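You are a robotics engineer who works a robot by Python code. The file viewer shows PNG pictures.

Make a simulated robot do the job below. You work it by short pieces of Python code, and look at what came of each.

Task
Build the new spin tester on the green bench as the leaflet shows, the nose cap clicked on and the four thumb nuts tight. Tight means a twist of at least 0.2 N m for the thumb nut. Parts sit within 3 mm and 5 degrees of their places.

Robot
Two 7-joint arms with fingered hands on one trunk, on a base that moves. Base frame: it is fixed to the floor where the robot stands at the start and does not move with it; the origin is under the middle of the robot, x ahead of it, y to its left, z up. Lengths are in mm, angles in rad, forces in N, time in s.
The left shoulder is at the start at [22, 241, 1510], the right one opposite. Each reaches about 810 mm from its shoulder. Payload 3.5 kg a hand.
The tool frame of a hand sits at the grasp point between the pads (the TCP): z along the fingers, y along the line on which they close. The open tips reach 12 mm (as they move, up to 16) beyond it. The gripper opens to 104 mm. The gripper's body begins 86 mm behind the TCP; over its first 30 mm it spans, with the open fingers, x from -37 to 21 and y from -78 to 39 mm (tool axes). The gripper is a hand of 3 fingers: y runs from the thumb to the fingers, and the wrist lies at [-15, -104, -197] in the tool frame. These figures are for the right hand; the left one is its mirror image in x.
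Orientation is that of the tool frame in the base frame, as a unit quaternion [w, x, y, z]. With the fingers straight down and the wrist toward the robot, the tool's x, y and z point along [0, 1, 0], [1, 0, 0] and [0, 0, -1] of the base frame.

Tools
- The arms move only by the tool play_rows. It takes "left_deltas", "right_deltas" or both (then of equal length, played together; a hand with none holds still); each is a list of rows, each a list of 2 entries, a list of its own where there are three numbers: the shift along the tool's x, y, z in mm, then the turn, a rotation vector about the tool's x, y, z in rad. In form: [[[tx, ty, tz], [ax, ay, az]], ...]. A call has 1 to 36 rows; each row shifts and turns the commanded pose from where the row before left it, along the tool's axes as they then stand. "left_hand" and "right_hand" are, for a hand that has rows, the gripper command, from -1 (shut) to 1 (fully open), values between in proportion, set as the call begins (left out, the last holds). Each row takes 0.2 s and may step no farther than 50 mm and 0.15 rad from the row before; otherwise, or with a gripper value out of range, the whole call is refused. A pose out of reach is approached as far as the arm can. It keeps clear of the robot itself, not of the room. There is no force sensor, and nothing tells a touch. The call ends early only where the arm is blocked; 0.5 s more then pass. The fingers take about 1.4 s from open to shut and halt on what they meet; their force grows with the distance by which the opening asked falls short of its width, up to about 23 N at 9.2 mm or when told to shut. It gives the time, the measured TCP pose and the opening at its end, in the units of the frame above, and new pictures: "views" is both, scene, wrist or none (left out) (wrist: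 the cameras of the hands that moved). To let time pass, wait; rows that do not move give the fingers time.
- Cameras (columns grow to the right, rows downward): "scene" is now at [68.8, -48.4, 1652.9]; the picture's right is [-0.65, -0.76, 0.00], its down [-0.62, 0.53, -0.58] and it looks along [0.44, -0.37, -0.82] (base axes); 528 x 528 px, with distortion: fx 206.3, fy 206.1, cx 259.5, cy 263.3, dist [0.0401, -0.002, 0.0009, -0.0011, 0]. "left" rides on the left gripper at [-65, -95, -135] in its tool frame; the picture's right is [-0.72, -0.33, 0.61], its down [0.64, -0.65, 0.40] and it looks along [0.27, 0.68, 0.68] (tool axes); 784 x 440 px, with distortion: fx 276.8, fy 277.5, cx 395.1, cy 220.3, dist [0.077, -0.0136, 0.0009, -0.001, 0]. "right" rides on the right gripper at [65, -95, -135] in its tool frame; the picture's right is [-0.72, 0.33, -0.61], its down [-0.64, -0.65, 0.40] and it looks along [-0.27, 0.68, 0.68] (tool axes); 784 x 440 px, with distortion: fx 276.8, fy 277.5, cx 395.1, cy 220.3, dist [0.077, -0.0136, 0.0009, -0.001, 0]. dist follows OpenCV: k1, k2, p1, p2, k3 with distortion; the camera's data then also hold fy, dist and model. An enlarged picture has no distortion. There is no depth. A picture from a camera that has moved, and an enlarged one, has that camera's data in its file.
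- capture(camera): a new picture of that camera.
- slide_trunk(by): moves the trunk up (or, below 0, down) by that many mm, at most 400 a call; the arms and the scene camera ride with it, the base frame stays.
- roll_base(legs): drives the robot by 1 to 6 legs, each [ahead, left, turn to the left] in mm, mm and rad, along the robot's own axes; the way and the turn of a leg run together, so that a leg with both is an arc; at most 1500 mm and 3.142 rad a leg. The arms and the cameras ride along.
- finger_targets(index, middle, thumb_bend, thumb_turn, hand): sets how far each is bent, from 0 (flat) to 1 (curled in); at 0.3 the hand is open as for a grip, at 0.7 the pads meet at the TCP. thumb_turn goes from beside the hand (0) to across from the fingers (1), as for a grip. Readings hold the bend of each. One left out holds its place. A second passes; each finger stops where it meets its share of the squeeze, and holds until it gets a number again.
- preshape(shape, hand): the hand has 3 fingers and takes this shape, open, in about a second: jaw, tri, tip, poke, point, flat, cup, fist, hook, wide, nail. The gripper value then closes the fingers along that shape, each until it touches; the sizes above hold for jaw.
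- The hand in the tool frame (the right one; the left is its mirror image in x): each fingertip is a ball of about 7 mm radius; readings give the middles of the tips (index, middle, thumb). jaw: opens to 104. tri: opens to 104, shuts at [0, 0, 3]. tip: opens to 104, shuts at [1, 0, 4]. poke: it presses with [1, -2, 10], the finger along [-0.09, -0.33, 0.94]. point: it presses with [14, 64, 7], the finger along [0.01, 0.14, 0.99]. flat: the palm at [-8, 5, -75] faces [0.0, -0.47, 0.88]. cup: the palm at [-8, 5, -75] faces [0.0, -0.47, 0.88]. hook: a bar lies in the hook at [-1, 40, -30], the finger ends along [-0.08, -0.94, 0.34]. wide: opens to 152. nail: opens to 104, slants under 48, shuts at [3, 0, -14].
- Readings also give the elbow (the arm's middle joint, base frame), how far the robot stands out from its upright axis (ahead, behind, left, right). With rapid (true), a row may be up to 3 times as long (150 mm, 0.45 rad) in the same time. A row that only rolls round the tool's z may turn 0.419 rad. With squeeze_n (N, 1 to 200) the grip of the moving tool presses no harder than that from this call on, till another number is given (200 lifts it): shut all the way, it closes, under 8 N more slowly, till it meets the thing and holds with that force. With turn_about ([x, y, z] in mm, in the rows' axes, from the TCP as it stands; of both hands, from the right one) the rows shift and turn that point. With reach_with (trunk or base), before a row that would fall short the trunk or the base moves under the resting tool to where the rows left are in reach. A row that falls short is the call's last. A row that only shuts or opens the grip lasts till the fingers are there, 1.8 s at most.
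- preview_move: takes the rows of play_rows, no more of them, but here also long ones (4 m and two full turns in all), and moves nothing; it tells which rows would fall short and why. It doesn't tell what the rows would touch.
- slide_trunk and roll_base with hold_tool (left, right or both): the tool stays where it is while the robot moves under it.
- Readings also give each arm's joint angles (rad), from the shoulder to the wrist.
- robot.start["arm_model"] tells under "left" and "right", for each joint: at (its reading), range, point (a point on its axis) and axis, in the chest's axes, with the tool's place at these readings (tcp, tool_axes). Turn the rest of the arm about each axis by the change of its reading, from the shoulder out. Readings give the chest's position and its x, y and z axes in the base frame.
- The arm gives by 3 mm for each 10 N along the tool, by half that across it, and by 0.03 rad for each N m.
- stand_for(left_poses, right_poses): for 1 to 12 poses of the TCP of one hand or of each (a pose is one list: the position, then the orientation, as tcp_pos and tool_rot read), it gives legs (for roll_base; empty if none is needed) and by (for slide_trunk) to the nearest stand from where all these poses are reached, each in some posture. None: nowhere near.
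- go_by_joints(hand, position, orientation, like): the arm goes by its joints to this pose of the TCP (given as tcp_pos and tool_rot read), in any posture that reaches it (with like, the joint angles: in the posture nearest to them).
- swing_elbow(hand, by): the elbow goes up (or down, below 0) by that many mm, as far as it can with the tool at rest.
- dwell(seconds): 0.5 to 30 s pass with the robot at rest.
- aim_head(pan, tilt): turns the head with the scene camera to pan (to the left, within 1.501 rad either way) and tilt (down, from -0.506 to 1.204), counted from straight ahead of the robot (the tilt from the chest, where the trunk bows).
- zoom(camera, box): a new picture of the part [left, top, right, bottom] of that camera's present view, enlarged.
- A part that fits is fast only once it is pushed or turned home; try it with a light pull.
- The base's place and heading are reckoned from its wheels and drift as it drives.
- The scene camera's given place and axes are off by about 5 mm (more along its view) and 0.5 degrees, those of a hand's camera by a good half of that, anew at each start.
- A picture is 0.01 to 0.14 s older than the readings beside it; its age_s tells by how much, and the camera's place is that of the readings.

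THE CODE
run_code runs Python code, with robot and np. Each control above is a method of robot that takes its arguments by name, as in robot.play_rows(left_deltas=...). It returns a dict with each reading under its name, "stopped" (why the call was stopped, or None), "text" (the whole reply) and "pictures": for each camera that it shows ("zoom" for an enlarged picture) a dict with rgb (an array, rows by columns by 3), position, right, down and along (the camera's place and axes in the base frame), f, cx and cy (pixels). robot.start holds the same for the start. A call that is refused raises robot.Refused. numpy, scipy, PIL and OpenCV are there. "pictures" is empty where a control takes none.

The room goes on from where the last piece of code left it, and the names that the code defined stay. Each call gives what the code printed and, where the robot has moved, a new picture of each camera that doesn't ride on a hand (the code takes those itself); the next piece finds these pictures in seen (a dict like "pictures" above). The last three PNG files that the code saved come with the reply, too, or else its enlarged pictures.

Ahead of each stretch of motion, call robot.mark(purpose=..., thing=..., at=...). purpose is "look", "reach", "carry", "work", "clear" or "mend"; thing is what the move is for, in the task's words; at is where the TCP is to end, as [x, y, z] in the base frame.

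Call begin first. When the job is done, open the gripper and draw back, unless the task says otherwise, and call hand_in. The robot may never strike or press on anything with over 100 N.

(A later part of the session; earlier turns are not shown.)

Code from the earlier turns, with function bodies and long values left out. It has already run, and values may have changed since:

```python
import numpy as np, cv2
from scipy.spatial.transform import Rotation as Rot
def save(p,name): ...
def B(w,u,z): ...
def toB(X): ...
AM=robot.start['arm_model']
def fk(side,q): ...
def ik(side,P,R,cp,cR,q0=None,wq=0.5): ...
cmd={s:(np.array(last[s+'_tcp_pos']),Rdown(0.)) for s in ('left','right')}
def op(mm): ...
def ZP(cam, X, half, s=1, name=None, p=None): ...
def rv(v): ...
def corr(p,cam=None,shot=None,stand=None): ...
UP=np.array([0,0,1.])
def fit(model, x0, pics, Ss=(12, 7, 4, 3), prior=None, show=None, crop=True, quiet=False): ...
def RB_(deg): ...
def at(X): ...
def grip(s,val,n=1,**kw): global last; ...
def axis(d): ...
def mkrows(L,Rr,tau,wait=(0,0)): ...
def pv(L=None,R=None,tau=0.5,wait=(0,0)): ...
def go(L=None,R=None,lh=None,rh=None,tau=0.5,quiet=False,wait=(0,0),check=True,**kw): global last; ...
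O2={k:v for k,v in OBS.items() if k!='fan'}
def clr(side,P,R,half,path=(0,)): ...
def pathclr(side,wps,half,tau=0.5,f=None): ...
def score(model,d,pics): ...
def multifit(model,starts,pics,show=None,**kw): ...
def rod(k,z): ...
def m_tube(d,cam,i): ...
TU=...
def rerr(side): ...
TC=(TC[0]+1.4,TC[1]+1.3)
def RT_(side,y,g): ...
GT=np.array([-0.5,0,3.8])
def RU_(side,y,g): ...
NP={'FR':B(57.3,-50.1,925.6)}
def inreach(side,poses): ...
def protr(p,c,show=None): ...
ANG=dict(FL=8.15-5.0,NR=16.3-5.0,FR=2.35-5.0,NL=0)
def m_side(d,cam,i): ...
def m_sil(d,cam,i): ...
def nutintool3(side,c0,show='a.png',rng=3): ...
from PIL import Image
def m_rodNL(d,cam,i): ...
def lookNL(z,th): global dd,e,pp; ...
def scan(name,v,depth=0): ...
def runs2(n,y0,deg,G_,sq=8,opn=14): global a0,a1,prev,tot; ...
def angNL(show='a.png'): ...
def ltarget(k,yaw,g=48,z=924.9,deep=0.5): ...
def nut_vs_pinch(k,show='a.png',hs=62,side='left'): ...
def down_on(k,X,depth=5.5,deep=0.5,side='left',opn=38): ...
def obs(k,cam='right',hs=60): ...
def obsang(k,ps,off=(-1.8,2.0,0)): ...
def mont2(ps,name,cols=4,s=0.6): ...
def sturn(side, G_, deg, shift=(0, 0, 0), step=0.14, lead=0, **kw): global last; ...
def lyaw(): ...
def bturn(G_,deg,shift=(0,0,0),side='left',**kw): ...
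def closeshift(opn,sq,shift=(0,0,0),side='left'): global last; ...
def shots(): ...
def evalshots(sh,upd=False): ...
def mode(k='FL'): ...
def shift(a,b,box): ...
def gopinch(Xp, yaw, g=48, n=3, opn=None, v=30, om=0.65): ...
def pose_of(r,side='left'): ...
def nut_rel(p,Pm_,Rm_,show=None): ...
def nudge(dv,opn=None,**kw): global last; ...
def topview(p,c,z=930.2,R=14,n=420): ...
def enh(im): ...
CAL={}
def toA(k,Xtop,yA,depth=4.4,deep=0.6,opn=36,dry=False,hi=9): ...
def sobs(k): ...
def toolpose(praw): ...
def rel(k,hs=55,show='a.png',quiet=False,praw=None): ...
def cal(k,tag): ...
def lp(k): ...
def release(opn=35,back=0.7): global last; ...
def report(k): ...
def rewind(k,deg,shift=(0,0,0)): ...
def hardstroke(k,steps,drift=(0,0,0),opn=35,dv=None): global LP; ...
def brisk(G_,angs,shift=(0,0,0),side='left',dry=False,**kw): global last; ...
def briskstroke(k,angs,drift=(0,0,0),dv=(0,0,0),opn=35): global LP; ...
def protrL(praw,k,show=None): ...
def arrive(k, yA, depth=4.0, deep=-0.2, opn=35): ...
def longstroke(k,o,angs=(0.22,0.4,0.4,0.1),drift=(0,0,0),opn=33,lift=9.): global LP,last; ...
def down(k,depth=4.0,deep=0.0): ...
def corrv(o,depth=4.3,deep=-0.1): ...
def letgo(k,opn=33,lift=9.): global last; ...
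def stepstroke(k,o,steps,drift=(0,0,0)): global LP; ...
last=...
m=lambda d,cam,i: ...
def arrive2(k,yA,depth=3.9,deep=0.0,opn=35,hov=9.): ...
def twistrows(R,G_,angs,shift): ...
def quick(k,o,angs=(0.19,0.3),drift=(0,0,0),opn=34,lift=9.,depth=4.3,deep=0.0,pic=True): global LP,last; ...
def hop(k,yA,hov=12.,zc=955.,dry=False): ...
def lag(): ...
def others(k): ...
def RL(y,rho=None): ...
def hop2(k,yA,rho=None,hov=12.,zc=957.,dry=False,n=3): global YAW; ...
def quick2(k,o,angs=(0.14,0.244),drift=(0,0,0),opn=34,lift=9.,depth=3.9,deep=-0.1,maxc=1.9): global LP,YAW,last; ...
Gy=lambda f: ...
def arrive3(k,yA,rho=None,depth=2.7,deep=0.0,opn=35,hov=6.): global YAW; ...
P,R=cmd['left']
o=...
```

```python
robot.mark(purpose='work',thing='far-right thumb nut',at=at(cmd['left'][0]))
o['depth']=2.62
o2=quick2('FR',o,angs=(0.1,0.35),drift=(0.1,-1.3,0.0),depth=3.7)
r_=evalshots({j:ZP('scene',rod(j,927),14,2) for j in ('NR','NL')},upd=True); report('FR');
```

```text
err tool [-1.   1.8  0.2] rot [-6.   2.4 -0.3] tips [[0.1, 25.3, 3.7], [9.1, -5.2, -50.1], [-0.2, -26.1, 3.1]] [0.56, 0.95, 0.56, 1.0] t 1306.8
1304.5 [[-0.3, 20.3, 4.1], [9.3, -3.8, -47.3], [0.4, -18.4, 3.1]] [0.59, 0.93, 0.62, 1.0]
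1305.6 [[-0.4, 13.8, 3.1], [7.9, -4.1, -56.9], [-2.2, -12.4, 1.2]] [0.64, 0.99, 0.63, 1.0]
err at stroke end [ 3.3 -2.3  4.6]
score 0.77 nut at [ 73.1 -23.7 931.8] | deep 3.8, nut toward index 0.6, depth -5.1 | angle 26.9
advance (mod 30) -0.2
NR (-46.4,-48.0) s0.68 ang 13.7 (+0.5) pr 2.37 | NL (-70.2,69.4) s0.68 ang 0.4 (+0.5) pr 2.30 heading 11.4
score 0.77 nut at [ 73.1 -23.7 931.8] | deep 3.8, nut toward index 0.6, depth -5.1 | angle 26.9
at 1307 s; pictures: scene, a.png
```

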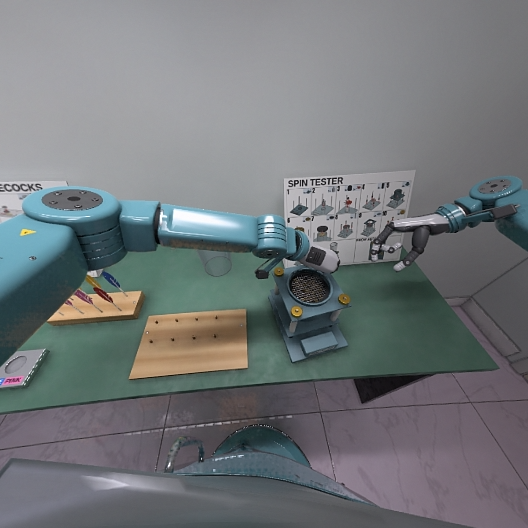

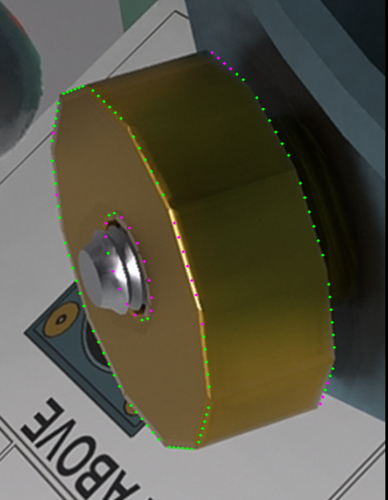

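```python
ANG0=dict(ANG); print(ANG0)
print(TU); print({k:(toB(v[0]).round(0),)+tuple(v[1:]) for k,v in O2.items()})
am=robot.start['arm_model']['left']
print([j['range'] for j in am['joints']] if 'joints' in am else am)
print(last['left_joint angles'],last['chest position'],toB(np.array(last['left_elbow'])))
```

```text
{'FL': np.float64(16.920276167390334), 'NR': np.float64(13.720276167390336), 'FR': np.float64(26.893600996109548), 'NL': np.float64(0.4202761673903357)}
{'w': np.float64(208.1104567870175), 'u': np.float64(282.4311569622753), 'z': np.float64(779.5000250636306), 'r0': np.float64(48.31304592497406), 'r1': np.float64(64.8701596408617), 'H': np.float64(189.04517758290714)}
{'FL': (array([47., 95.,  0.]), 3, 792, 932.4), 'FR': (array([ 71., -23.,   0.]), 3, 792, 932.4), 'NL': (array([-70.,  71.,   0.]), 3, 792, 932.4), 'NR': (array([-46., -46.,   0.]), 3, 792, 932.4), 'tube': (array([208., 282.,   0.]), 66, 780, 970), 'duct': (array([-1., 22.,  0.]), 51, 822, 903), 'mesh': (array([-2., 23.,  0.]), 55, 902, 910.5), 'sFR': (array([ 70., -24.,   0.]), 7.5, 827, 912), 'sNR': (array([-48., -48.,   0.]), 7.5, 827, 912), 'sFL': (array([46., 93.,  0.]), 7.5, 827, 912), 'sNL': (array([-71.,  70.,   0.]), 7.5, 827, 912), 'f1': (array([ 85., 560.,   0.]), 25, 780, 930), 'f2': (array([ 50., 560.,   0.]), 25, 780, 930), 'top': (array([-1., 23.,  0.]), 55.9, 911, 926), 'cFL': (array([48., 96.,  0.]), 18, 911, 917), 'cFR': (array([ 72., -26.,   0.]), 18, 911, 917), 'cNL': (array([-74.,  71.,   0.]), 18, 911, 917), 'cNR': (array([-49., -50.,   0.]), 18, 911, 917), 'plate': (array([-1., 23.,  0.]), 75, 911, 917)}
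{'at': [0.0082, -0.00663, -1.05243, 1.65457, -0.56671, -1.34443, 1.09205], 'range': [[-1.15192, 2.96706], [-0.40143, 2.56563], [-2.56563, 2.56563], [0.03491, 2.51327], [-2.86234, 2.86234], [-2.00713, 2.00713], [-3.00197, 3.00197]], 'point': [[20.0, 173.5, 0.0], [20.0, 240.5, 0.0], [20.7, 239.9, -90.5], [36.7, 213.6, -301.3], [82.1, 134.2, -321.6], [175.4, -29.5, -303.9], [208.7, -29.5, -347.6]], 'axis': [[0.0, -1.0, 0.0], [1.0, 0.0, 0.0082], [-0.0082, 0.0066, 0.9999], [-0.8686, -0.4955, -0.0039], [-0.493, 0.865, -0.0935], [-0.7061, -0.4606, -0.5378], [-0.606, 0.0001, 0.7955]], 'slides': [False, False, False, False, False, False, False], 'tcp': [280.9, -44.6, -500.6], 'tool_axes': [[0.0001, 1.0, 0.0], [1.0, -0.0001, 0.0052], [0.0052, 0.0, -1.0]]}
[1.562, 0.211, -1.792, 1.511, 1.0, -0.387, -0.581] [149.9, -406.3, 1210.4] [ -39.2  396.7 1161.9]
at 1307 s; pictures: none, as the robot has not moved
```

```python
cp=np.array(last['chest position']); cR=np.array(last['chest axes']).T
lo,hi=np.array(AM['left']['range']).T
print('shoulder',toB(cp+cR@np.array([20,240.5,0])).round(0))
def HU(hd,g): return RU_('left',hd+90,g)
def HD(hd,g): return RT_('left',hd-90,g)
rng=np.random.default_rng(0)
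def bestik(P,R,n=14,cp_=None):
    sols=[]
    for i in range(n):
        q0=lo+(hi-lo)*(0.15+0.7*rng.random(7)); q0[:4]=np.array([0.9,0.4,-0.6,1.3])+rng.normal(size=4)*0.5
        q,e=ik('left',P,R,cp if cp_ is None else cp_,cR,q0,wq=0.3)
        if e<1.5:
            _,_,pts=fk('left',q); el=toB((cp if cp_ is None else cp_)+cR@pts[3]); sols.append((min(np.minimum(q-lo,hi-q)),q,el))
    return max(sols,key=lambda s:s[0]) if sols else None
for nm,Hf in (('up',HU),('down',HD)):
  for where,c in (('pick',(208,282,890)),('place',(0.5,24,1021))):
    for hd in (10,-10,-30,-50,-70,-90):
        R=Hf(hd,82); P=B(*c)+R@np.array([0,0,10.]); s=bestik(P,R)
        print(nm,where,hd,None if s is None else (round(s[0],2),s[1].round(1),s[2].round(0)), 'wrist',toB(P+R@np.array([15,-104,-197])).round(0))
```

```text
shoulder [-339.  412. 1208.]
up pick 10 (np.float64(0.34), array([ 0.8, -0.1, -0.9,  0.8,  2.2,  1.6,  0.1]), array([-146.,  336.,  988.])) wrist [ 42. 147. 901.]
up pick -10 (np.float64(0.59), array([ 0.6,  0.2, -0.9,  1.3,  2.2,  1.4, -0. ]), array([-176.,  419.,  953.])) wrist [  6. 212. 901.]
up pick -30 (np.float64(0.61), array([ 0.6,  0.4, -0.9,  1.5,  2.2,  1. ,  0. ]), array([-183.,  494.,  961.])) wrist [ -6. 286. 901.]
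up pick -50 (np.float64(0.68), array([ 0.5,  0.6, -0.8,  1.5,  2.2,  0.5,  0. ]), array([-199.,  535.,  969.])) wrist [  8. 359. 901.]
up pick -70 (np.float64(1.15), array([ 0.8,  0.8, -1.1,  1.3,  1.5,  0.3,  1. ]), array([-158.,  570., 1023.])) wrist [ 46. 422. 901.]
up pick -90 (np.float64(0.77), array([ 0.6,  0.4, -0.2,  1. ,  2. , -0.8, -0.2]), array([-167.,  486.,  970.])) wrist [104. 469. 901.]
up place 10 None wrist [-166. -111. 1032.]
up place -10 None wrist [-202.  -46. 1032.]
up place -30 (np.float64(0.19), array([ 0.6, -0.2, -1.3,  1.6, -1.1, -1.8,  2.7]), array([-212.,  297.,  958.])) wrist [-214.   28. 1032.]
up place -50 (np.float64(0.4), array([ 0.5, -0. , -1.2,  1.9, -0.9, -1.4,  2.6]), array([-218.,  362.,  935.])) wrist [-200.  101. 1032.]
up place -70 (np.float64(0.33), array([ 0.7,  0.3, -1.2,  2. ,  2.5,  1.1, -0.5]), array([-171.,  434.,  957.])) wrist [-161.  164. 1032.]
up place -90 (np.float64(0.49), array([ 0.4,  0.2, -0.7,  2. ,  0.1, -0.6,  1.7]), array([-240.,  430.,  922.])) wrist [-103.  211. 1032.]
down pick 10 (np.float64(0.93), array([ 0.5,  0.5, -0.7,  1.6, -0.6, -0.3, -0.2]), array([-205.,  530.,  963.])) wrist [ 10. 353. 931.]
down pick -10 (np.float64(1.07), array([ 0.6,  0.7, -0.8,  1.4, -0.5,  0.2, -0.2]), array([-184.,  563.,  996.])) wrist [ 46. 416. 931.]
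down pick -30 (np.float64(1.08), array([ 1.1,  0.8, -1.5,  1.1,  0.2,  0.7, -0.6]), array([-118.,  567., 1071.])) wrist [101. 464. 931.]
down pick -50 (np.float64(0.17), array([ 1.1,  0.4, -1. ,  0.2, -0.5,  1.5, -0.4]), array([ -76.,  453., 1064.])) wrist [170. 489. 931.]
down pick -70 None wrist [243. 490. 931.]
down pick -90 None wrist [312. 465. 931.]
down place 10 (np.float64(0.43), array([ 0.9,  0. , -1.4,  1.9, -0.6, -1.4, -0.3]), array([-140.,  358.,  986.])) wrist [-198.   95. 1062.]
down place -10 (np.float64(0.43), array([ 0.5,  0.1, -1. ,  2.1, -0.3, -0.9, -0.8]), array([-212.,  402.,  933.])) wrist [-162.  158. 1062.]
down place -30 (np.float64(0.43), array([ 0.4,  0.1, -0.7,  2.1,  0.5, -0.8, -1.7]), array([-250.,  398.,  919.])) wrist [-106.  206. 1062.]
down place -50 (np.float64(0.6), array([ 0.7,  0.4, -0.9,  1.9, -1.8,  0.5,  1.1]), array([-143.,  479.,  987.])) wrist [ -38.  231. 1062.]
down place -70 (np.float64(0.89), array([ 1.2,  0.5, -1.3,  1.6, -0.7,  0.6,  0.3]), array([ -80.,  487., 1070.])) wrist [  36.  232. 1062.]
down place -90 (np.float64(0.72), array([ 1.5,  0.3, -1.8,  1.2, -0.1,  1.1, -0.2]), array([ -43.,  429., 1146.])) wrist [ 105.  207. 1062.]
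at 1307 s; pictures: none, as the robot has not moved
```

```python
def RP(hd,al=16.): return RB_(hd)@rv([-np.radians(al),0,0])
GW=np.array([2.5,-0.5,3.5])
def tubepose(w,u,zb,hd,al=16.,dep=35.):
    R=RP(hd,al); h=RB_(hd)[:,1]; hh=TU['H']-dep; r=TU['r0']+(TU['r1']-TU['r0'])*hh/TU['H']-1.1
    return B(w,u,zb+hh)-h*r-R@GW,R
for dz in (0,120):
  cp_=cp+[0,0,dz]
  for where,c in (('pick',(208,282,779.5)),('place',(0.5,24,940))):
    for hd in (20,0,-20,-40,-60,-80,-100):
        P,R=tubepose(*c,hd); s=bestik(P,R,n=8,cp_=cp_)
        print(dz,where,hd,None if s is None else (round(float(s[0]),2),s[1].round(1),s[2].round(0)), 'wrist',toB(P+R@np.array([15,-104,-197])).round(0))
```

```text
0 pick 20 (0.33, array([ 1.9,  0.4, -2.2,  1.8, -2.4,  1.4, -0.9]), array([ -42.,  448., 1255.])) wrist [   1.  220. 1098.]
0 pick 0 (0.52, array([ 0.5,  0.3, -0.4,  2. , -0.1, -1.5,  0.6]), array([-185.,  455.,  951.])) wrist [  -7.  295. 1098.]
0 pick -20 (0.54, array([ 0.6,  0.7, -0.5,  2. ,  0.4, -1.2,  0.6]), array([-170.,  562., 1006.])) wrist [  10.  367. 1098.]
0 pick -40 (0.71, array([ 0.6,  0.6, -0.3,  1.8,  0.9, -1.1, -0.1]), array([-178.,  552.,  993.])) wrist [  51.  430. 1098.]
0 pick -60 (1.04, array([ 0.9,  0.9, -0.8,  1.5,  1.6, -0.9, -0.7]), array([-139.,  599., 1078.])) wrist [ 111.  475. 1098.]
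0 pick -80 (0.86, array([ 1.3,  0.8, -1.1,  1. , -1. ,  1.1,  1.8]), array([ -89.,  560., 1122.])) wrist [ 183.  496. 1098.]
0 pick -100 None wrist [ 258.  492. 1098.]
0 place 20 None wrist [-206.  -38. 1258.]
0 place 0 (0.05, array([ 2. , -0.2, -1.6,  1.8,  1. , -2. ,  2.1]), array([ -79.,  279., 1288.])) wrist [-215.   37. 1258.]
0 place -20 (0.24, array([ 1.9,  0. , -1.5,  2.1,  0.9, -1.8,  1.8]), array([ -50.,  347., 1272.])) wrist [-198.  109. 1258.]
0 place -40 (0.27, array([ 1.4,  0.2, -1.2,  2.2,  0.7, -1.7,  1.2]), array([ -44.,  401., 1143.])) wrist [-157.  172. 1258.]
0 place -60 (0.31, array([ 1.4,  0.4, -1.1,  2.2,  0.9, -1.3,  0.8]), array([ -48.,  468., 1144.])) wrist [ -96.  217. 1258.]
0 place -80 (0.52, array([ 1.4,  0.5, -1. ,  2. ,  1.3, -1.1,  0.2]), array([ -54.,  492., 1142.])) wrist [ -25.  238. 1258.]
0 place -100 (0.8, array([ 1.4,  0.4, -1. ,  1.7,  1.7, -1.2, -0.4]), array([ -49.,  467., 1138.])) wrist [  50.  234. 1258.]
120 pick 20 (0.56, array([ 0.5,  0.2, -0.7,  1.6, -0.5, -1.4,  1.2]), array([-194.,  418., 1062.])) wrist [   1.  220. 1098.]
120 pick 0 (0.78, array([ 0.7,  0.6, -1. ,  1.7, -0.1, -1.2,  1.3]), array([-156.,  531., 1118.])) wrist [  -7.  295. 1098.]
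120 pick -20 (0.78, array([ 0.5,  0.6, -0.6,  1.7,  0.2, -0.8,  0.5]), array([-207.,  545., 1089.])) wrist [  10.  367. 1098.]
120 pick -40 (0.95, array([ 0.5,  0.7, -0.6,  1.6,  0.9, -0.7, -0.2]), array([-192.,  570., 1115.])) wrist [  51.  430. 1098.]
120 pick -60 (1.11, array([ 0.8,  0.7, -0.7,  1.2,  1.6, -0.8, -1. ]), array([-150.,  564., 1146.])) wrist [ 111.  475. 1098.]
120 pick -80 (0.45, array([ 1.1,  0.5, -0.6,  0.5,  1.7, -1.3, -1.6]), array([ -84.,  485., 1182.])) wrist [ 183.  496. 1098.]
120 pick -100 None wrist [ 258.  492. 1098.]
120 place 20 None wrist [-206.  -38. 1258.]
120 place 0 (0.05, array([ 1.6, -0.2, -1.8,  1.8, -2.4,  2. , -1. ]), array([ -72.,  272., 1308.])) wrist [-215.   37. 1258.]
120 place -20 (0.24, array([ 1.6,  0. , -1.7,  2.1, -2.6,  1.8, -1.3]), array([ -46.,  342., 1294.])) wrist [-198.  109. 1258.]
120 place -40 (0.29, array([ 0.6,  0. , -0.9,  2.2,  0. , -1.6,  0.5]), array([-186.,  377., 1069.])) wrist [-157.  172. 1258.]
120 place -60 (0.33, array([ 0.9,  0.4, -1. ,  2.2,  0.6, -1.3,  0.4]), array([-121.,  461., 1123.])) wrist [ -96.  217. 1258.]
120 place -80 (0.53, array([ 0.7,  0.3, -0.6,  2. ,  0.9, -1.3, -0.2]), array([-141.,  439., 1101.])) wrist [ -25.  238. 1258.]
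120 place -100 (0.84, array([ 1.1,  0.4, -1. ,  1.7,  1.6, -1.1, -0.6]), array([ -77.,  474., 1190.])) wrist [  50.  234. 1258.]
at 1307 s; pictures: none, as the robot has not moved
```

```python
from scipy.spatial.transform import Slerp
P,R=cmd['left']; HP=-50
Pg,Rg=tubepose(TU['w'],TU['u'],779.5,HP)
sl=Slerp([0,1],Rot.from_matrix([R,Rg])); Ph=Pg+[0,0,68]
w=[(P+[0,0,28],R,90,0.7),(B(95,110,1010),sl(0.45).as_matrix(),230,0.7),(Ph+[0,0,12]+(B(-18,-50,0)-B(0,0,0)),sl(0.88).as_matrix(),230,0.7),(Ph,Rg,120,0.7)]
pathclr('left',w,18); print(toB(Ph))
rows,ends,n=mkrows(w,None,0.5,(0,0)); print([toB(e[0]).round(0) for e in ends['left']])
pv(w,None,0.5)
```

```text
16 {'FL': (64.1, 't3', 5), 'FR': (6.6, 'i3', 0), 'NL': (88.1, 'cam', 0), 'NR': (62.1, 'i1', 0), 'tube': (21.1, 't3', 15), 'duct': (38.4, 'i2', 0), 'mesh': (30.6, 'i2', 0), 'sFR': (14.2, 'i3', 0), 'sNR': (72.8, 'i1', 0), 'sFL': (76.9, 't1', 0), 'sNL': (98.5, 'cam', 0), 'f1': (198.0, 'x', 15), 'f2': (202.7, 'x', 15), 'top': (17.9, 'i2', 0), 'cFL': (67.7, 't1', 0), 'cFR': (7.7, 'i3', 0), 'cNL': (87.7, 'cam', 0), 'cNR': (63.4, 'i1', 0), 'plate': (12.8, 'i3', 0), 'fan': (89.0, 'i3', 0)}
[ 166.9  327.7 1005. ]
[array([ 73., -24., 943.]), array([ 73., -23., 952.]), array([ 75., -14., 966.]), array([ 78.,   7., 977.]), array([ 83.,  34., 986.]), array([ 87.,  62., 995.]), array([  92.,   90., 1003.]), array([ 100.,  122., 1009.]), array([ 110.,  156., 1012.]), array([ 122.,  193., 1013.]), array([ 133.,  229., 1015.]), array([ 144.,  263., 1015.]), array([ 153.,  290., 1013.]), array([ 161.,  311., 1009.]), array([ 165.,  323., 1006.]), array([ 167.,  328., 1005.])]
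16 rows: ['every row is in reach']
at 1307 s; pictures: scene
```

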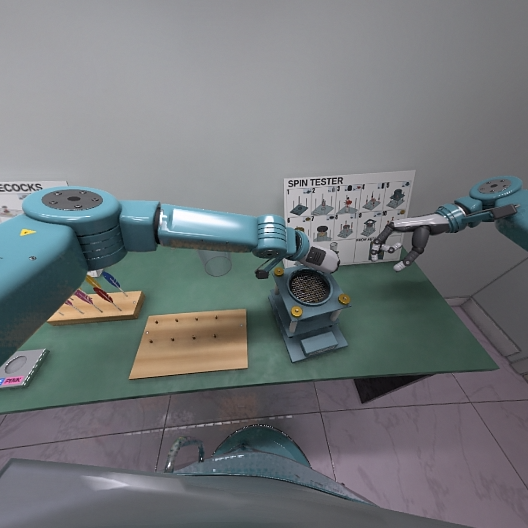

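```python
robot.mark(purpose='reach',thing='clear tube',at=at(Pg))
go(w,None,tau=0.5,quiet=True); rerr('left')
last=robot.preshape(shape='jaw',hand='left'); print(last['left_fingertips'],last['left_width'],last['left_joint angles'],last['chest position'])
Lf=ZP('left',B(208,282,880),330,2,name='l.png'); S=ZP('scene',B(208,282,880),45,2,name='s.png')
```

```text
16 rows: ['every row is in reach']
err tool [-0.4 -0.5  1.5] rot [-2.2  2.6 -2.9] tips [[0.1, 25.3, 3.7], [9.5, -4.9, -45.9], [0.1, -24.6, 2.9]] [0.56, 0.93, 0.58, 1.0] t 1310.5
[[-4.9, 55.3, 4.2], [11.0, 56.0, 3.8], [0.0, -57.9, 2.5]] 100.3 [1.491, 1.093, -1.442, 1.71, 1.595, -0.611, -0.154] [149.9, -406.3, 1210.6]
at 1311 s; pictures: scene, l.png, s.png
```

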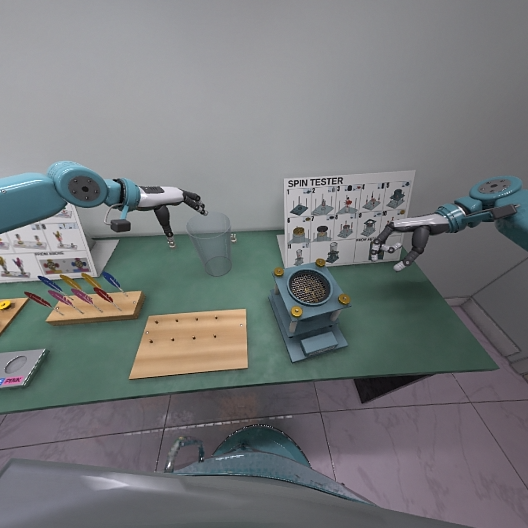

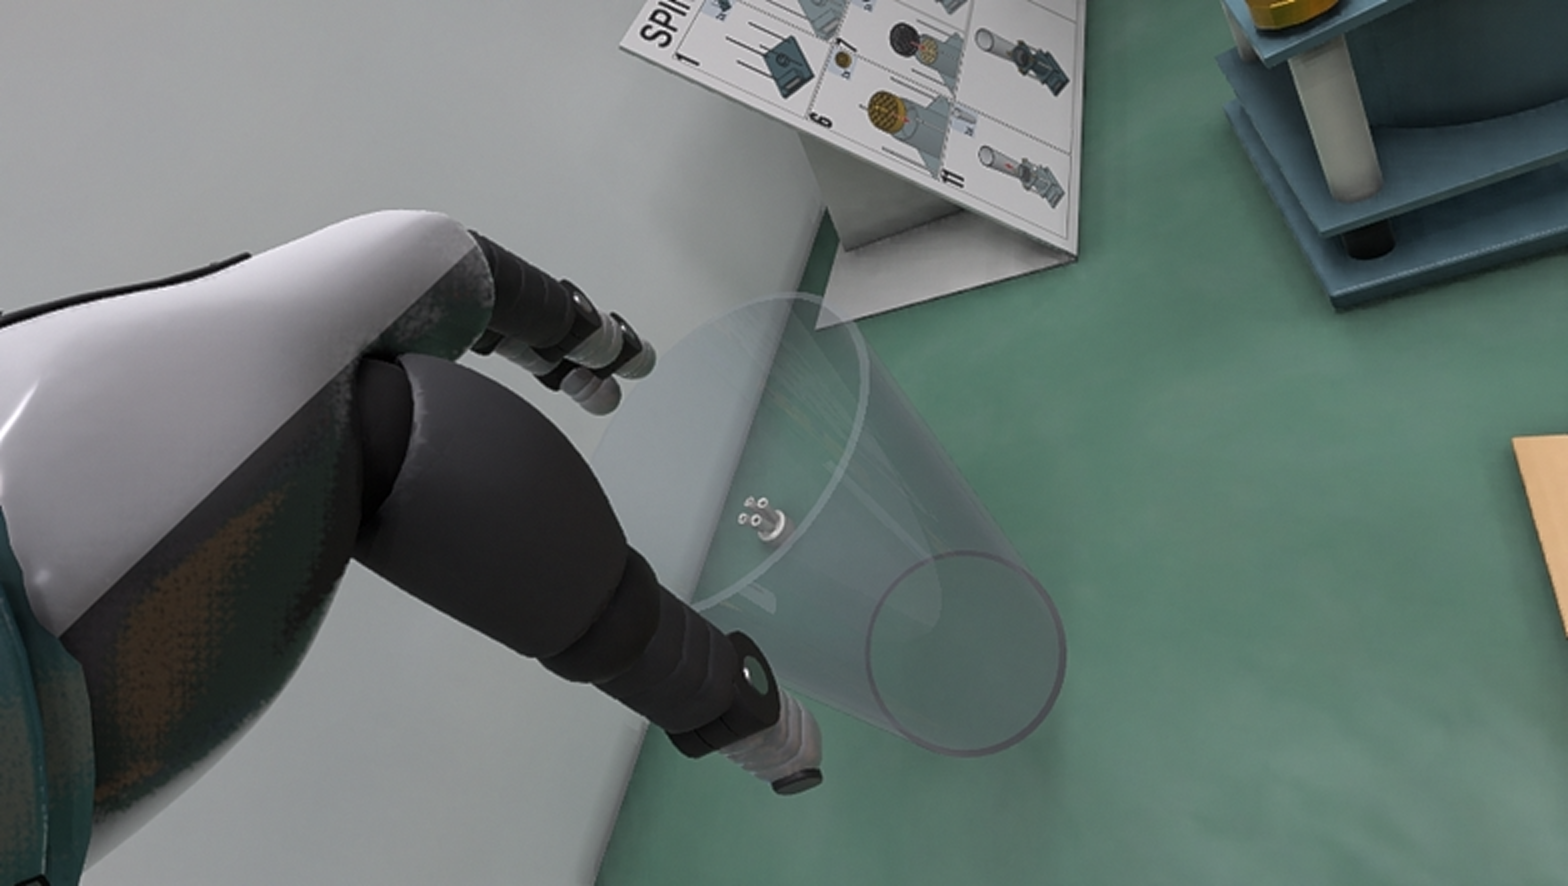

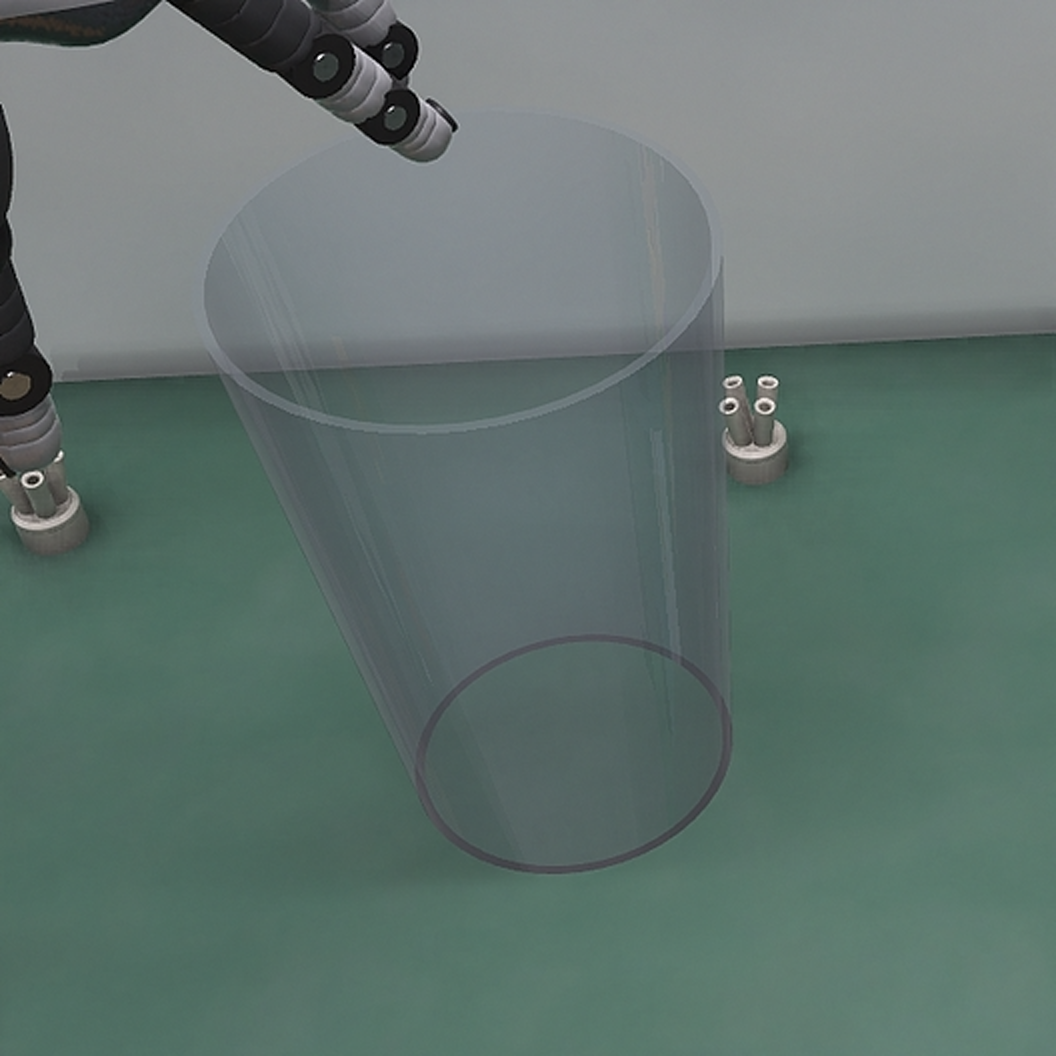

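```python
pl,ps=corr(Lf),corr(S)
mt=lambda d,cam,i:m_tube(dict(TU,**d),cam,i)
for p_,nm in ((pl,'a.png'),(ps,'b.png')):
    d=fit(mt,dict(w=TU['w'],u=TU['u'],z=779.5),[p_],Ss=(30,20,12,8,5,3),show=nm,quiet=True); print(p_['cam'],{k:round(float(v),1) for k,v in d.items()},score(mt,d,[p_]))
    d=fit(mt,dict(d,tw=0,tu=0),[p_],Ss=(8,5,3),quiet=True); print('  with tilt',{k:round(float(v),1) for k,v in d.items()})
d=fit(mt,dict(TU),[pl,ps],Ss=(30,20,12,8,5,3),quiet=True); print({k:round(float(v),1) for k,v in d.items()})
```

```text
left {'w': 209.6, 'u': 283.4, 'z': 779.6} 0.6269700490504294
  with tilt {'w': 209.5, 'u': 283.4, 'z': 780.0, 'tw': -1.6, 'tu': 3.1}
scene {'w': 208.0, 'u': 282.6, 'z': 780.7} 0.6342936460848787
  with tilt {'w': 207.9, 'u': 282.4, 'z': 780.9, 'tw': -1.5, 'tu': 0.7}
{'w': 210.1, 'u': 283.1, 'z': 778.8, 'r0': 48.5, 'r1': 65.1, 'H': 189.5}
at 1311 s; pictures: a.png, b.png
```

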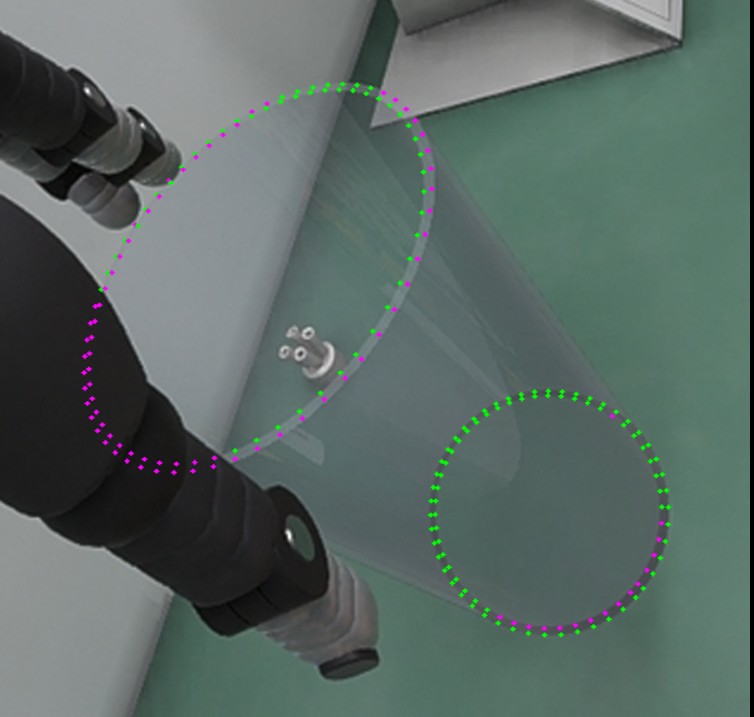

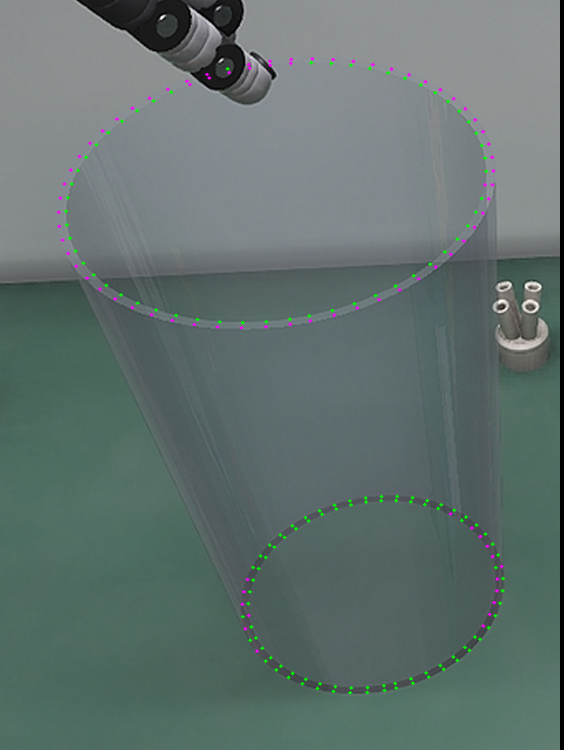

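```python
Pm_,Rm_=toolpose(Lf); off=cmd['left'][0]-Pm_; print(off.round(1))
Pg,Rg=tubepose(209.4,283.3,779.5,HP); Pg=Pg+off*0.5
go([(Pg+[0,0,30],Rg,75),(Pg,Rg,55)],None,tau=0.35,quiet=True,lh=op(24)); rerr('left')
Lf=ZP('left',B(200,290,890),260,2); S=ZP('scene',B(170,328,950),20,2,name='s.png')
pl=corr(Lf); d=fit(mt,dict(w=209.4,u=283.3,z=779.5),[pl],Ss=(20,12,8,5,3),show='a.png',quiet=True); print({k:round(float(v),1) for k,v in d.items()})
Pm_,Rm_=toolpose(Lf); Pt,_=tubepose(d['w'],d['u'],d['z'],HP); print('target - actual (tool)',(Rm_.T@(Pt-Pm_)).round(1))
```

```text
[-0.3 -0.6  1.8]
7 rows: ['every row is in reach']
err tool [-1.9  0.5  2.2] rot [-2.1  2.4 -4.9] tips [[-5.8, 19.2, 3.6], [10.7, 19.2, 3.7], [-0.2, -19.0, 3.0]] [0.61, 0.61, 0.61, 1.0] t 1313.4
{'w': 209.7, 'u': 282.8, 'z': 779.6}
target - actual (tool) [ 0.1 -0.4  0. ]
at 1313 s; pictures: scene, s.png, a.png
```

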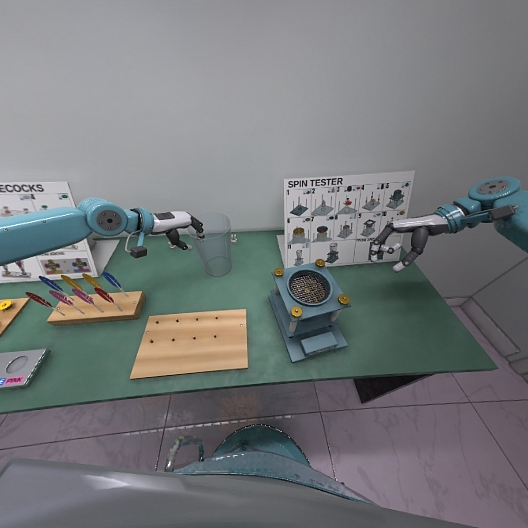

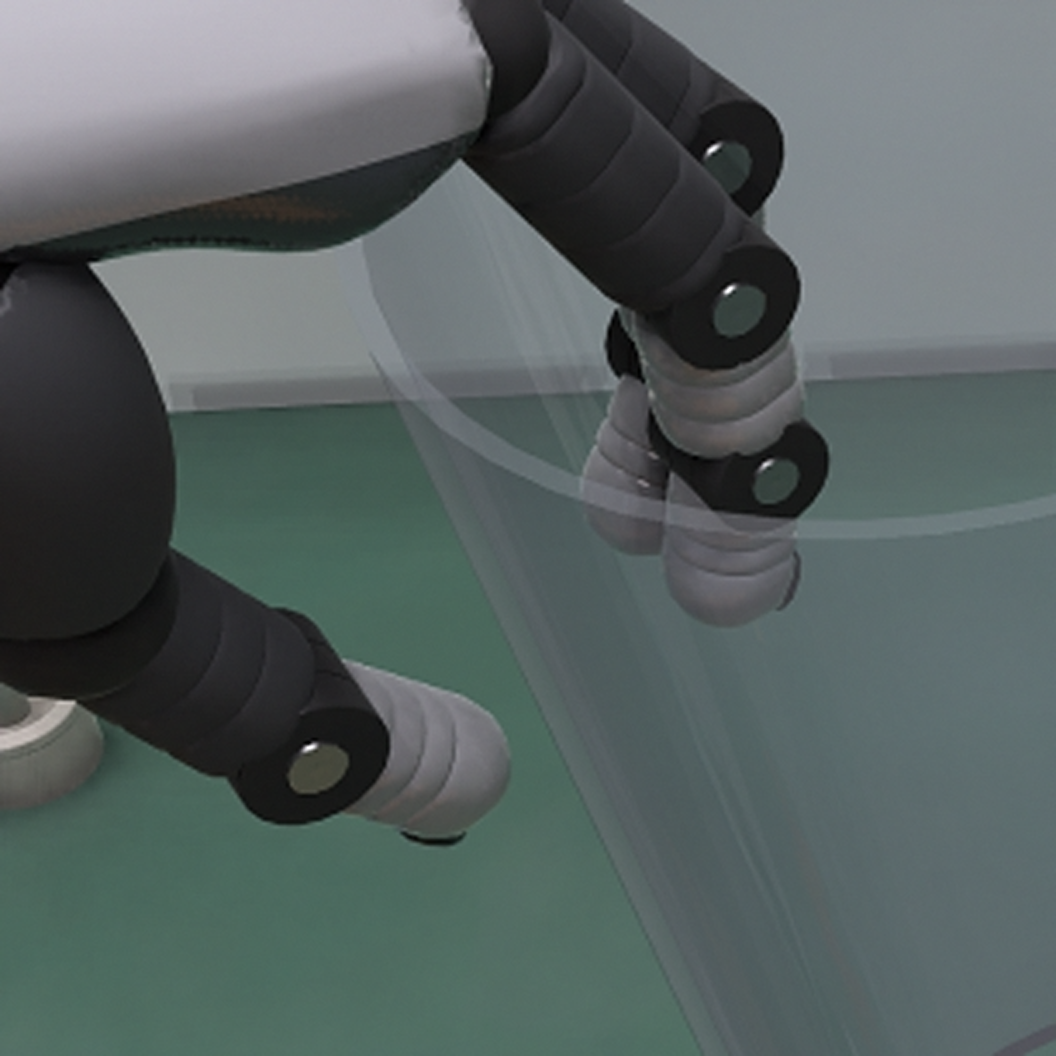

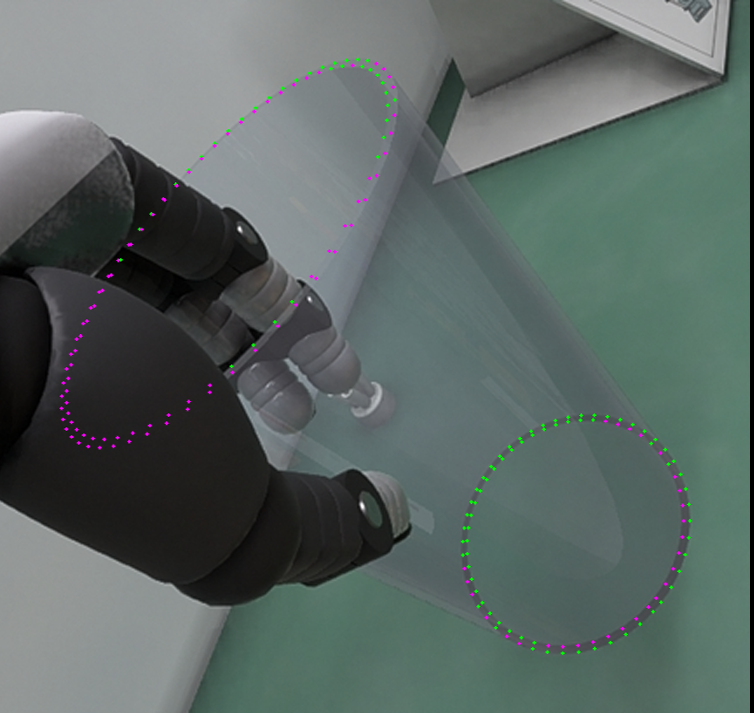

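```python
def tubefit(pics,d0,show='a.png',spread=True):
    st=[dict(d0)]
    if spread:
        hb=toB(RB_(HP)[:,1]+B(0,0,0))
        for t in (-120,-60,60,120):
            st.append(dict(d0,w=d0['w']-hb[0]*t*0.155,u=d0['u']-hb[1]*t*0.155,z=d0['z']-t*0.06,tw=d0['tw']+hb[0]*t,tu=d0['tu']+hb[1]*t))
    return multifit(mt,st,pics,Ss=(30,20,12,8,5,3),prior=dict(tw=200,tu=200),show=show)
r=grip('left',-1,1,squeeze_n=200)
robot.mark(purpose='carry',thing='clear tube',at=at(tubepose(TC[0],TC[1],910.4,-75)[0]))
go([(Pg+[0,0,20],Rg,30)],None,tau=0.3,quiet=True,check=False); rerr('left')
Lf=ZP('left',B(200,290,900),260,2); S=ZP('scene',B(208,282,895),45,2,name='s.png')
d=tubefit([corr(Lf)],dict(w=209.7,u=282.8,z=798.,tw=0,tu=0))
d2=tubefit([corr(S)],d,show='b.png',spread=False)
```

```text
left width 0.0 tips [[-6.9, 5.8, 4.0], [11.3, 6.1, 3.9], [-0.2, -8.1, 2.2]] bend [0.7, 0.7, 0.69, 1.0] t 1315.3 None
err tool [-1.5 -1.1  2.7] rot [ 1.9  3.5 -3.2] tips [[-3.9, 5.4, 4.0], [10.0, 6.0, 4.1], [-1.3, -6.1, 2.3]] [0.7, 0.7, 0.69, 1.0] t 1316.5
0.537 {'w': 192.4, 'u': 300.2, 'z': 791.3, 'tw': 118.8, 'tu': -98.5}
0.504 {'w': 192.4, 'u': 300.0, 'z': 791.7, 'tw': 117.3, 'tu': -114.5}
0.168 {'w': 202.7, 'u': 282.2, 'z': 806.5, 'tw': -13.6, 'tu': 7.3}
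0.663 {'w': 189.6, 'u': 299.5, 'z': 794.6, 'tw': 118.5, 'tu': -100.4}
at 1317 s; pictures: scene, s.png, a.png, b.png
```

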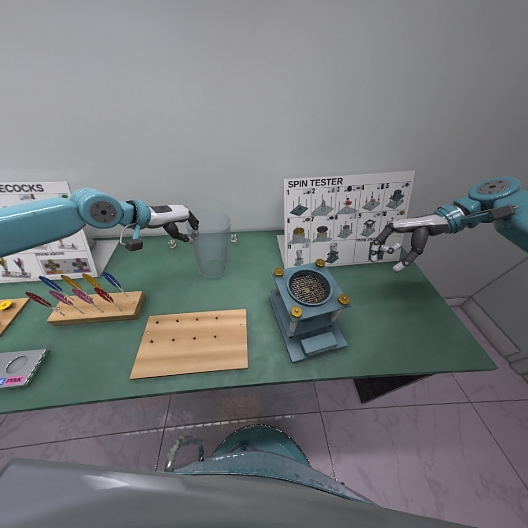

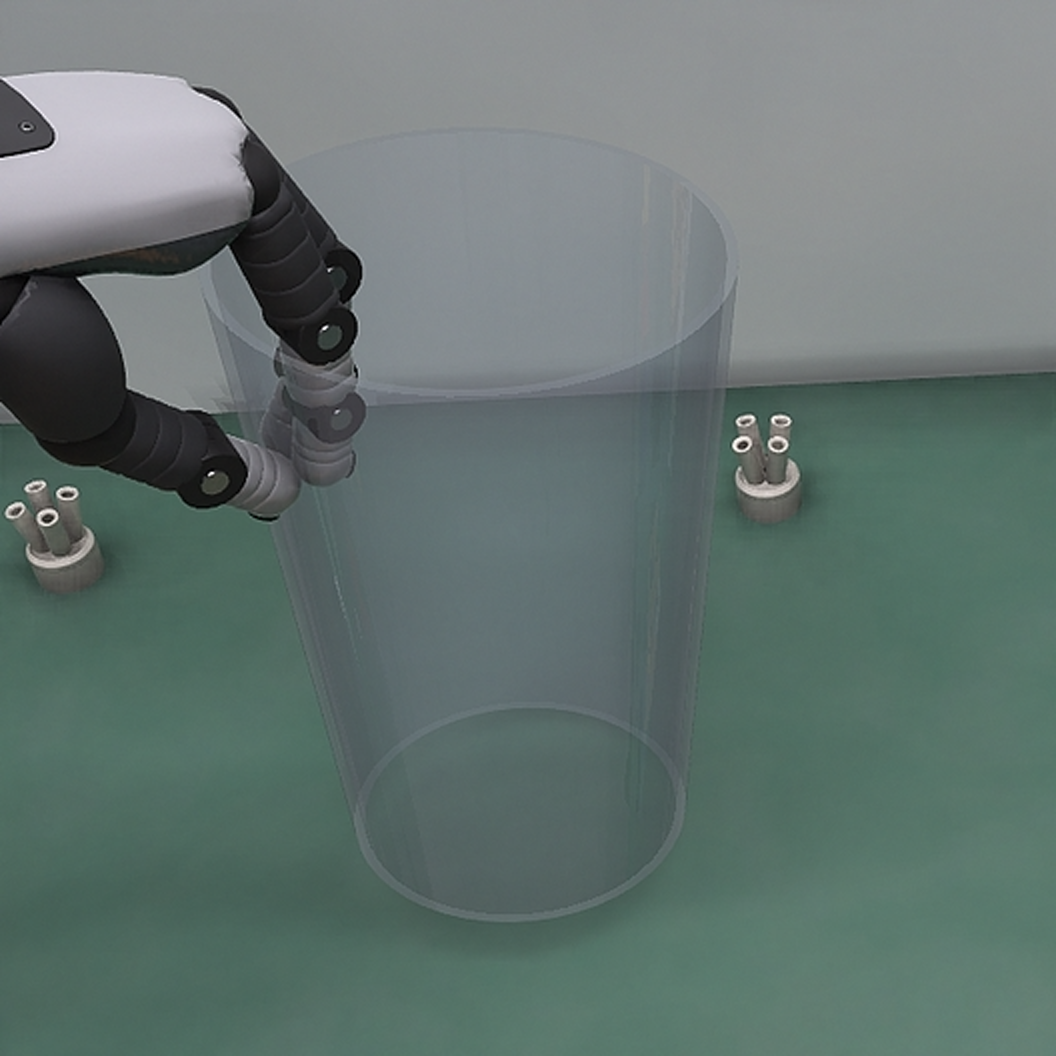

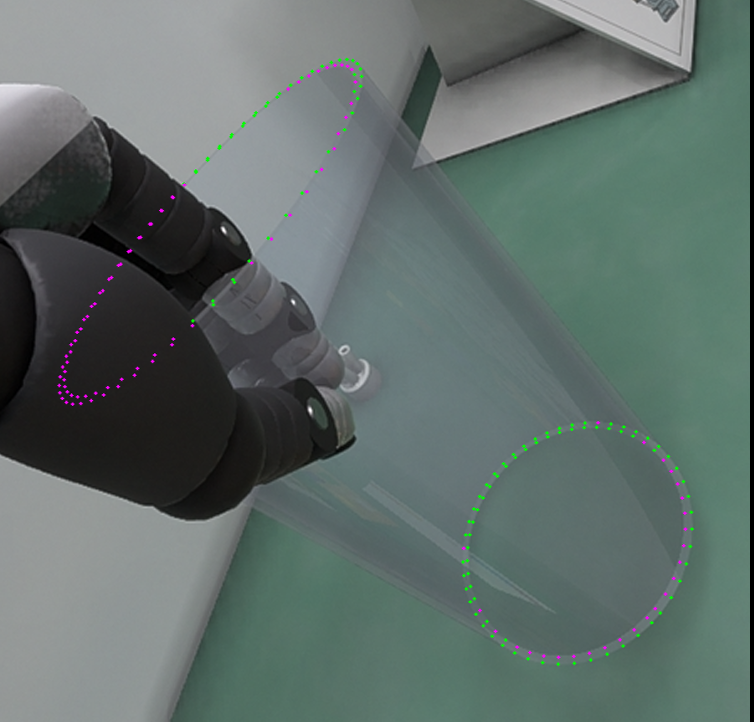

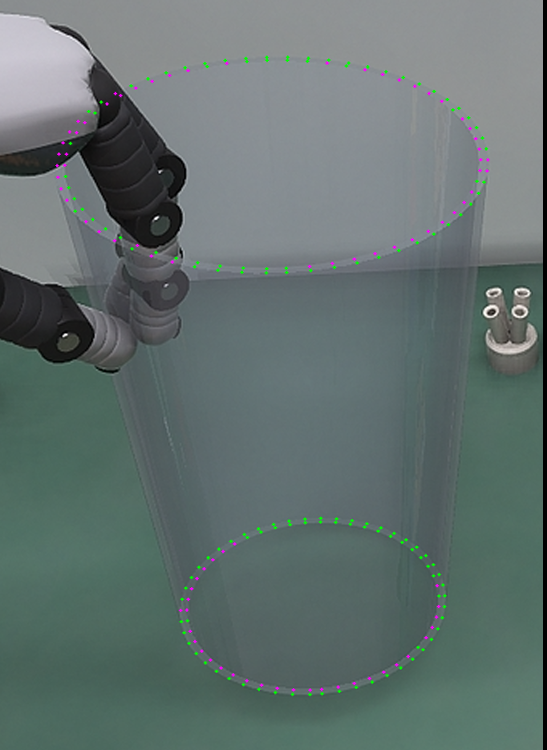

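```python
def tube_in_tool(praw,d):
    Pm_,Rm_=toolpose(praw); return Rm_.T@(B(d['w'],d['u'],d['z'])-Pm_),Rm_.T@axis(d)
dd={k:0.5*(d[k]+d2[k]) if k in('tw','tu') else d[k] for k in d}
XT,AT=tube_in_tool(Lf,dd); print(XT.round(1),AT.round(3))
top=XT+AT*TU['H']; print('rim centre in tool',top.round(1),'pinch below rim',((top-GW)@AT).round(1))
P,R=cmd['left']; a=R@AT; Rv=rv(np.cross(a,UP)/np.linalg.norm(np.cross(a,UP))*np.arccos(a[2]))@R
def tp(w_,u_,z_,dy,R0=None):
    Rr=rv([0,0,np.radians(dy)])@(Rv if R0 is None else R0); return B(w_,u_,z_)-Rr@XT,Rr
Rh=Slerp([0,1],Rot.from_matrix([R,Rv]))(0.5).as_matrix()
w=[tp(200,290,835,0,Rh)+(110,0.5),tp(192,268,935,-3)+(190,0.5),tp(105,152,968,-14)+(200,0.5),tp(0.7,23.3,964,-25)+(170,0.5),tp(0.7,23.3,943,-25)+(60,0.5)]
rows,ends,n=mkrows(w,None,0.6,(0,0))
for Pe,Re in ends['left']:
    c=toB(Pe+Re@XT); print(c.round(0),'tilt %.1f'%np.degrees(np.arccos((Re@AT)[2])),'rod clr',[round(float(np.hypot(*(c[:2]-toB(NP[k])[:2]))-48.5-13)) for k in NP])
pv(w,None,0.6)
```

```text
[  0.2  -9.2 168.2] [ 0.   0.4 -0.9]
rim centre in tool [ 5.2 69.2 -3.8] pinch below rim 35.6
[193. 299. 798.] tilt 8.2 rod clr [283, 190, 360, 288]
[195. 296. 809.] tilt 7.0 rod clr [282, 189, 359, 287]
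[197. 291. 830.] tilt 5.3 rod clr [278, 186, 356, 286]
[197. 284. 861.] tilt 3.4 rod clr [272, 181, 351, 282]
[195. 276. 894.] tilt 1.8 rod clr [263, 173, 342, 274]
[185. 260. 922.] tilt 0.7 rod clr [245, 155, 324, 257]
[169. 237. 941.] tilt 0.1 rod clr [218, 127, 296, 231]
[147. 207. 952.] tilt 0.0 rod clr [182, 90, 259, 196]
[123. 176. 960.] tilt 0.0 rod clr [146, 51, 220, 160]
[101. 147. 965.] tilt nan rod clr [112, 14, 183, 126]
[ 79. 119. 967.] tilt nan rod clr [82, -21, 147, 95]
[ 57.  93. 966.] tilt 0.0 rod clr [56, -51, 113, 68]
[ 36.  66. 965.] tilt 0.0 rod clr [35, -32, 79, 45]
[ 17.  44. 963.] tilt 0.0 rod clr [25, -3, 50, 30]
[  6.  29. 957.] tilt nan rod clr [23, 15, 32, 24]
[  1.  23. 951.] tilt 0.0 rod clr [23, 23, 24, 23]
[  1.  23. 945.] tilt 0.0 rod clr [23, 23, 24, 23]
[  1.  23. 943.] tilt 0.0 rod clr [23, 23, 24, 23]
18 rows: ['every row is in reach']
at 1317 s; pictures: scene
```

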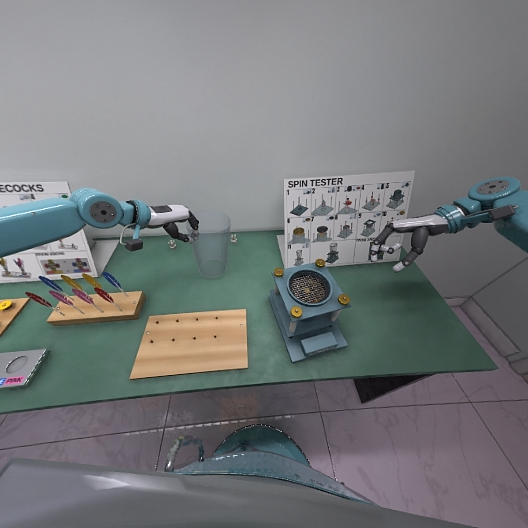

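```python
go(w,None,tau=0.6,quiet=True,check=False); rerr('left')
Lf=ZP('left',B(0,30,1010),250,2); S=ZP('scene',B(0,23,1020),85,2); Rr=ZP('right',B(0,23,945),200,2)
save(Lf,'l.png') if False else Image.fromarray(Lf['rgb']).save('l.png')
Image.fromarray(S['rgb']).save('s.png'); Image.fromarray(Rr['rgb']).save('r.png')
print(last['left_joint angles'],last['chest position'])
```

```text
err tool [-1.2 -0.2  1. ] rot [-3.5  3.5 -0.8] tips [[-3.9, 5.4, 4.0], [10.8, 5.6, 3.8], [-0.7, -7.2, 2.1]] [0.7, 0.7, 0.69, 1.0] t 1320.4
[1.648, 0.682, -1.419, 2.15, 1.126, -0.702, 0.524] [148.7, -407.3, 1210.2]
at 1320 s; pictures: scene, l.png, s.png, r.png
```

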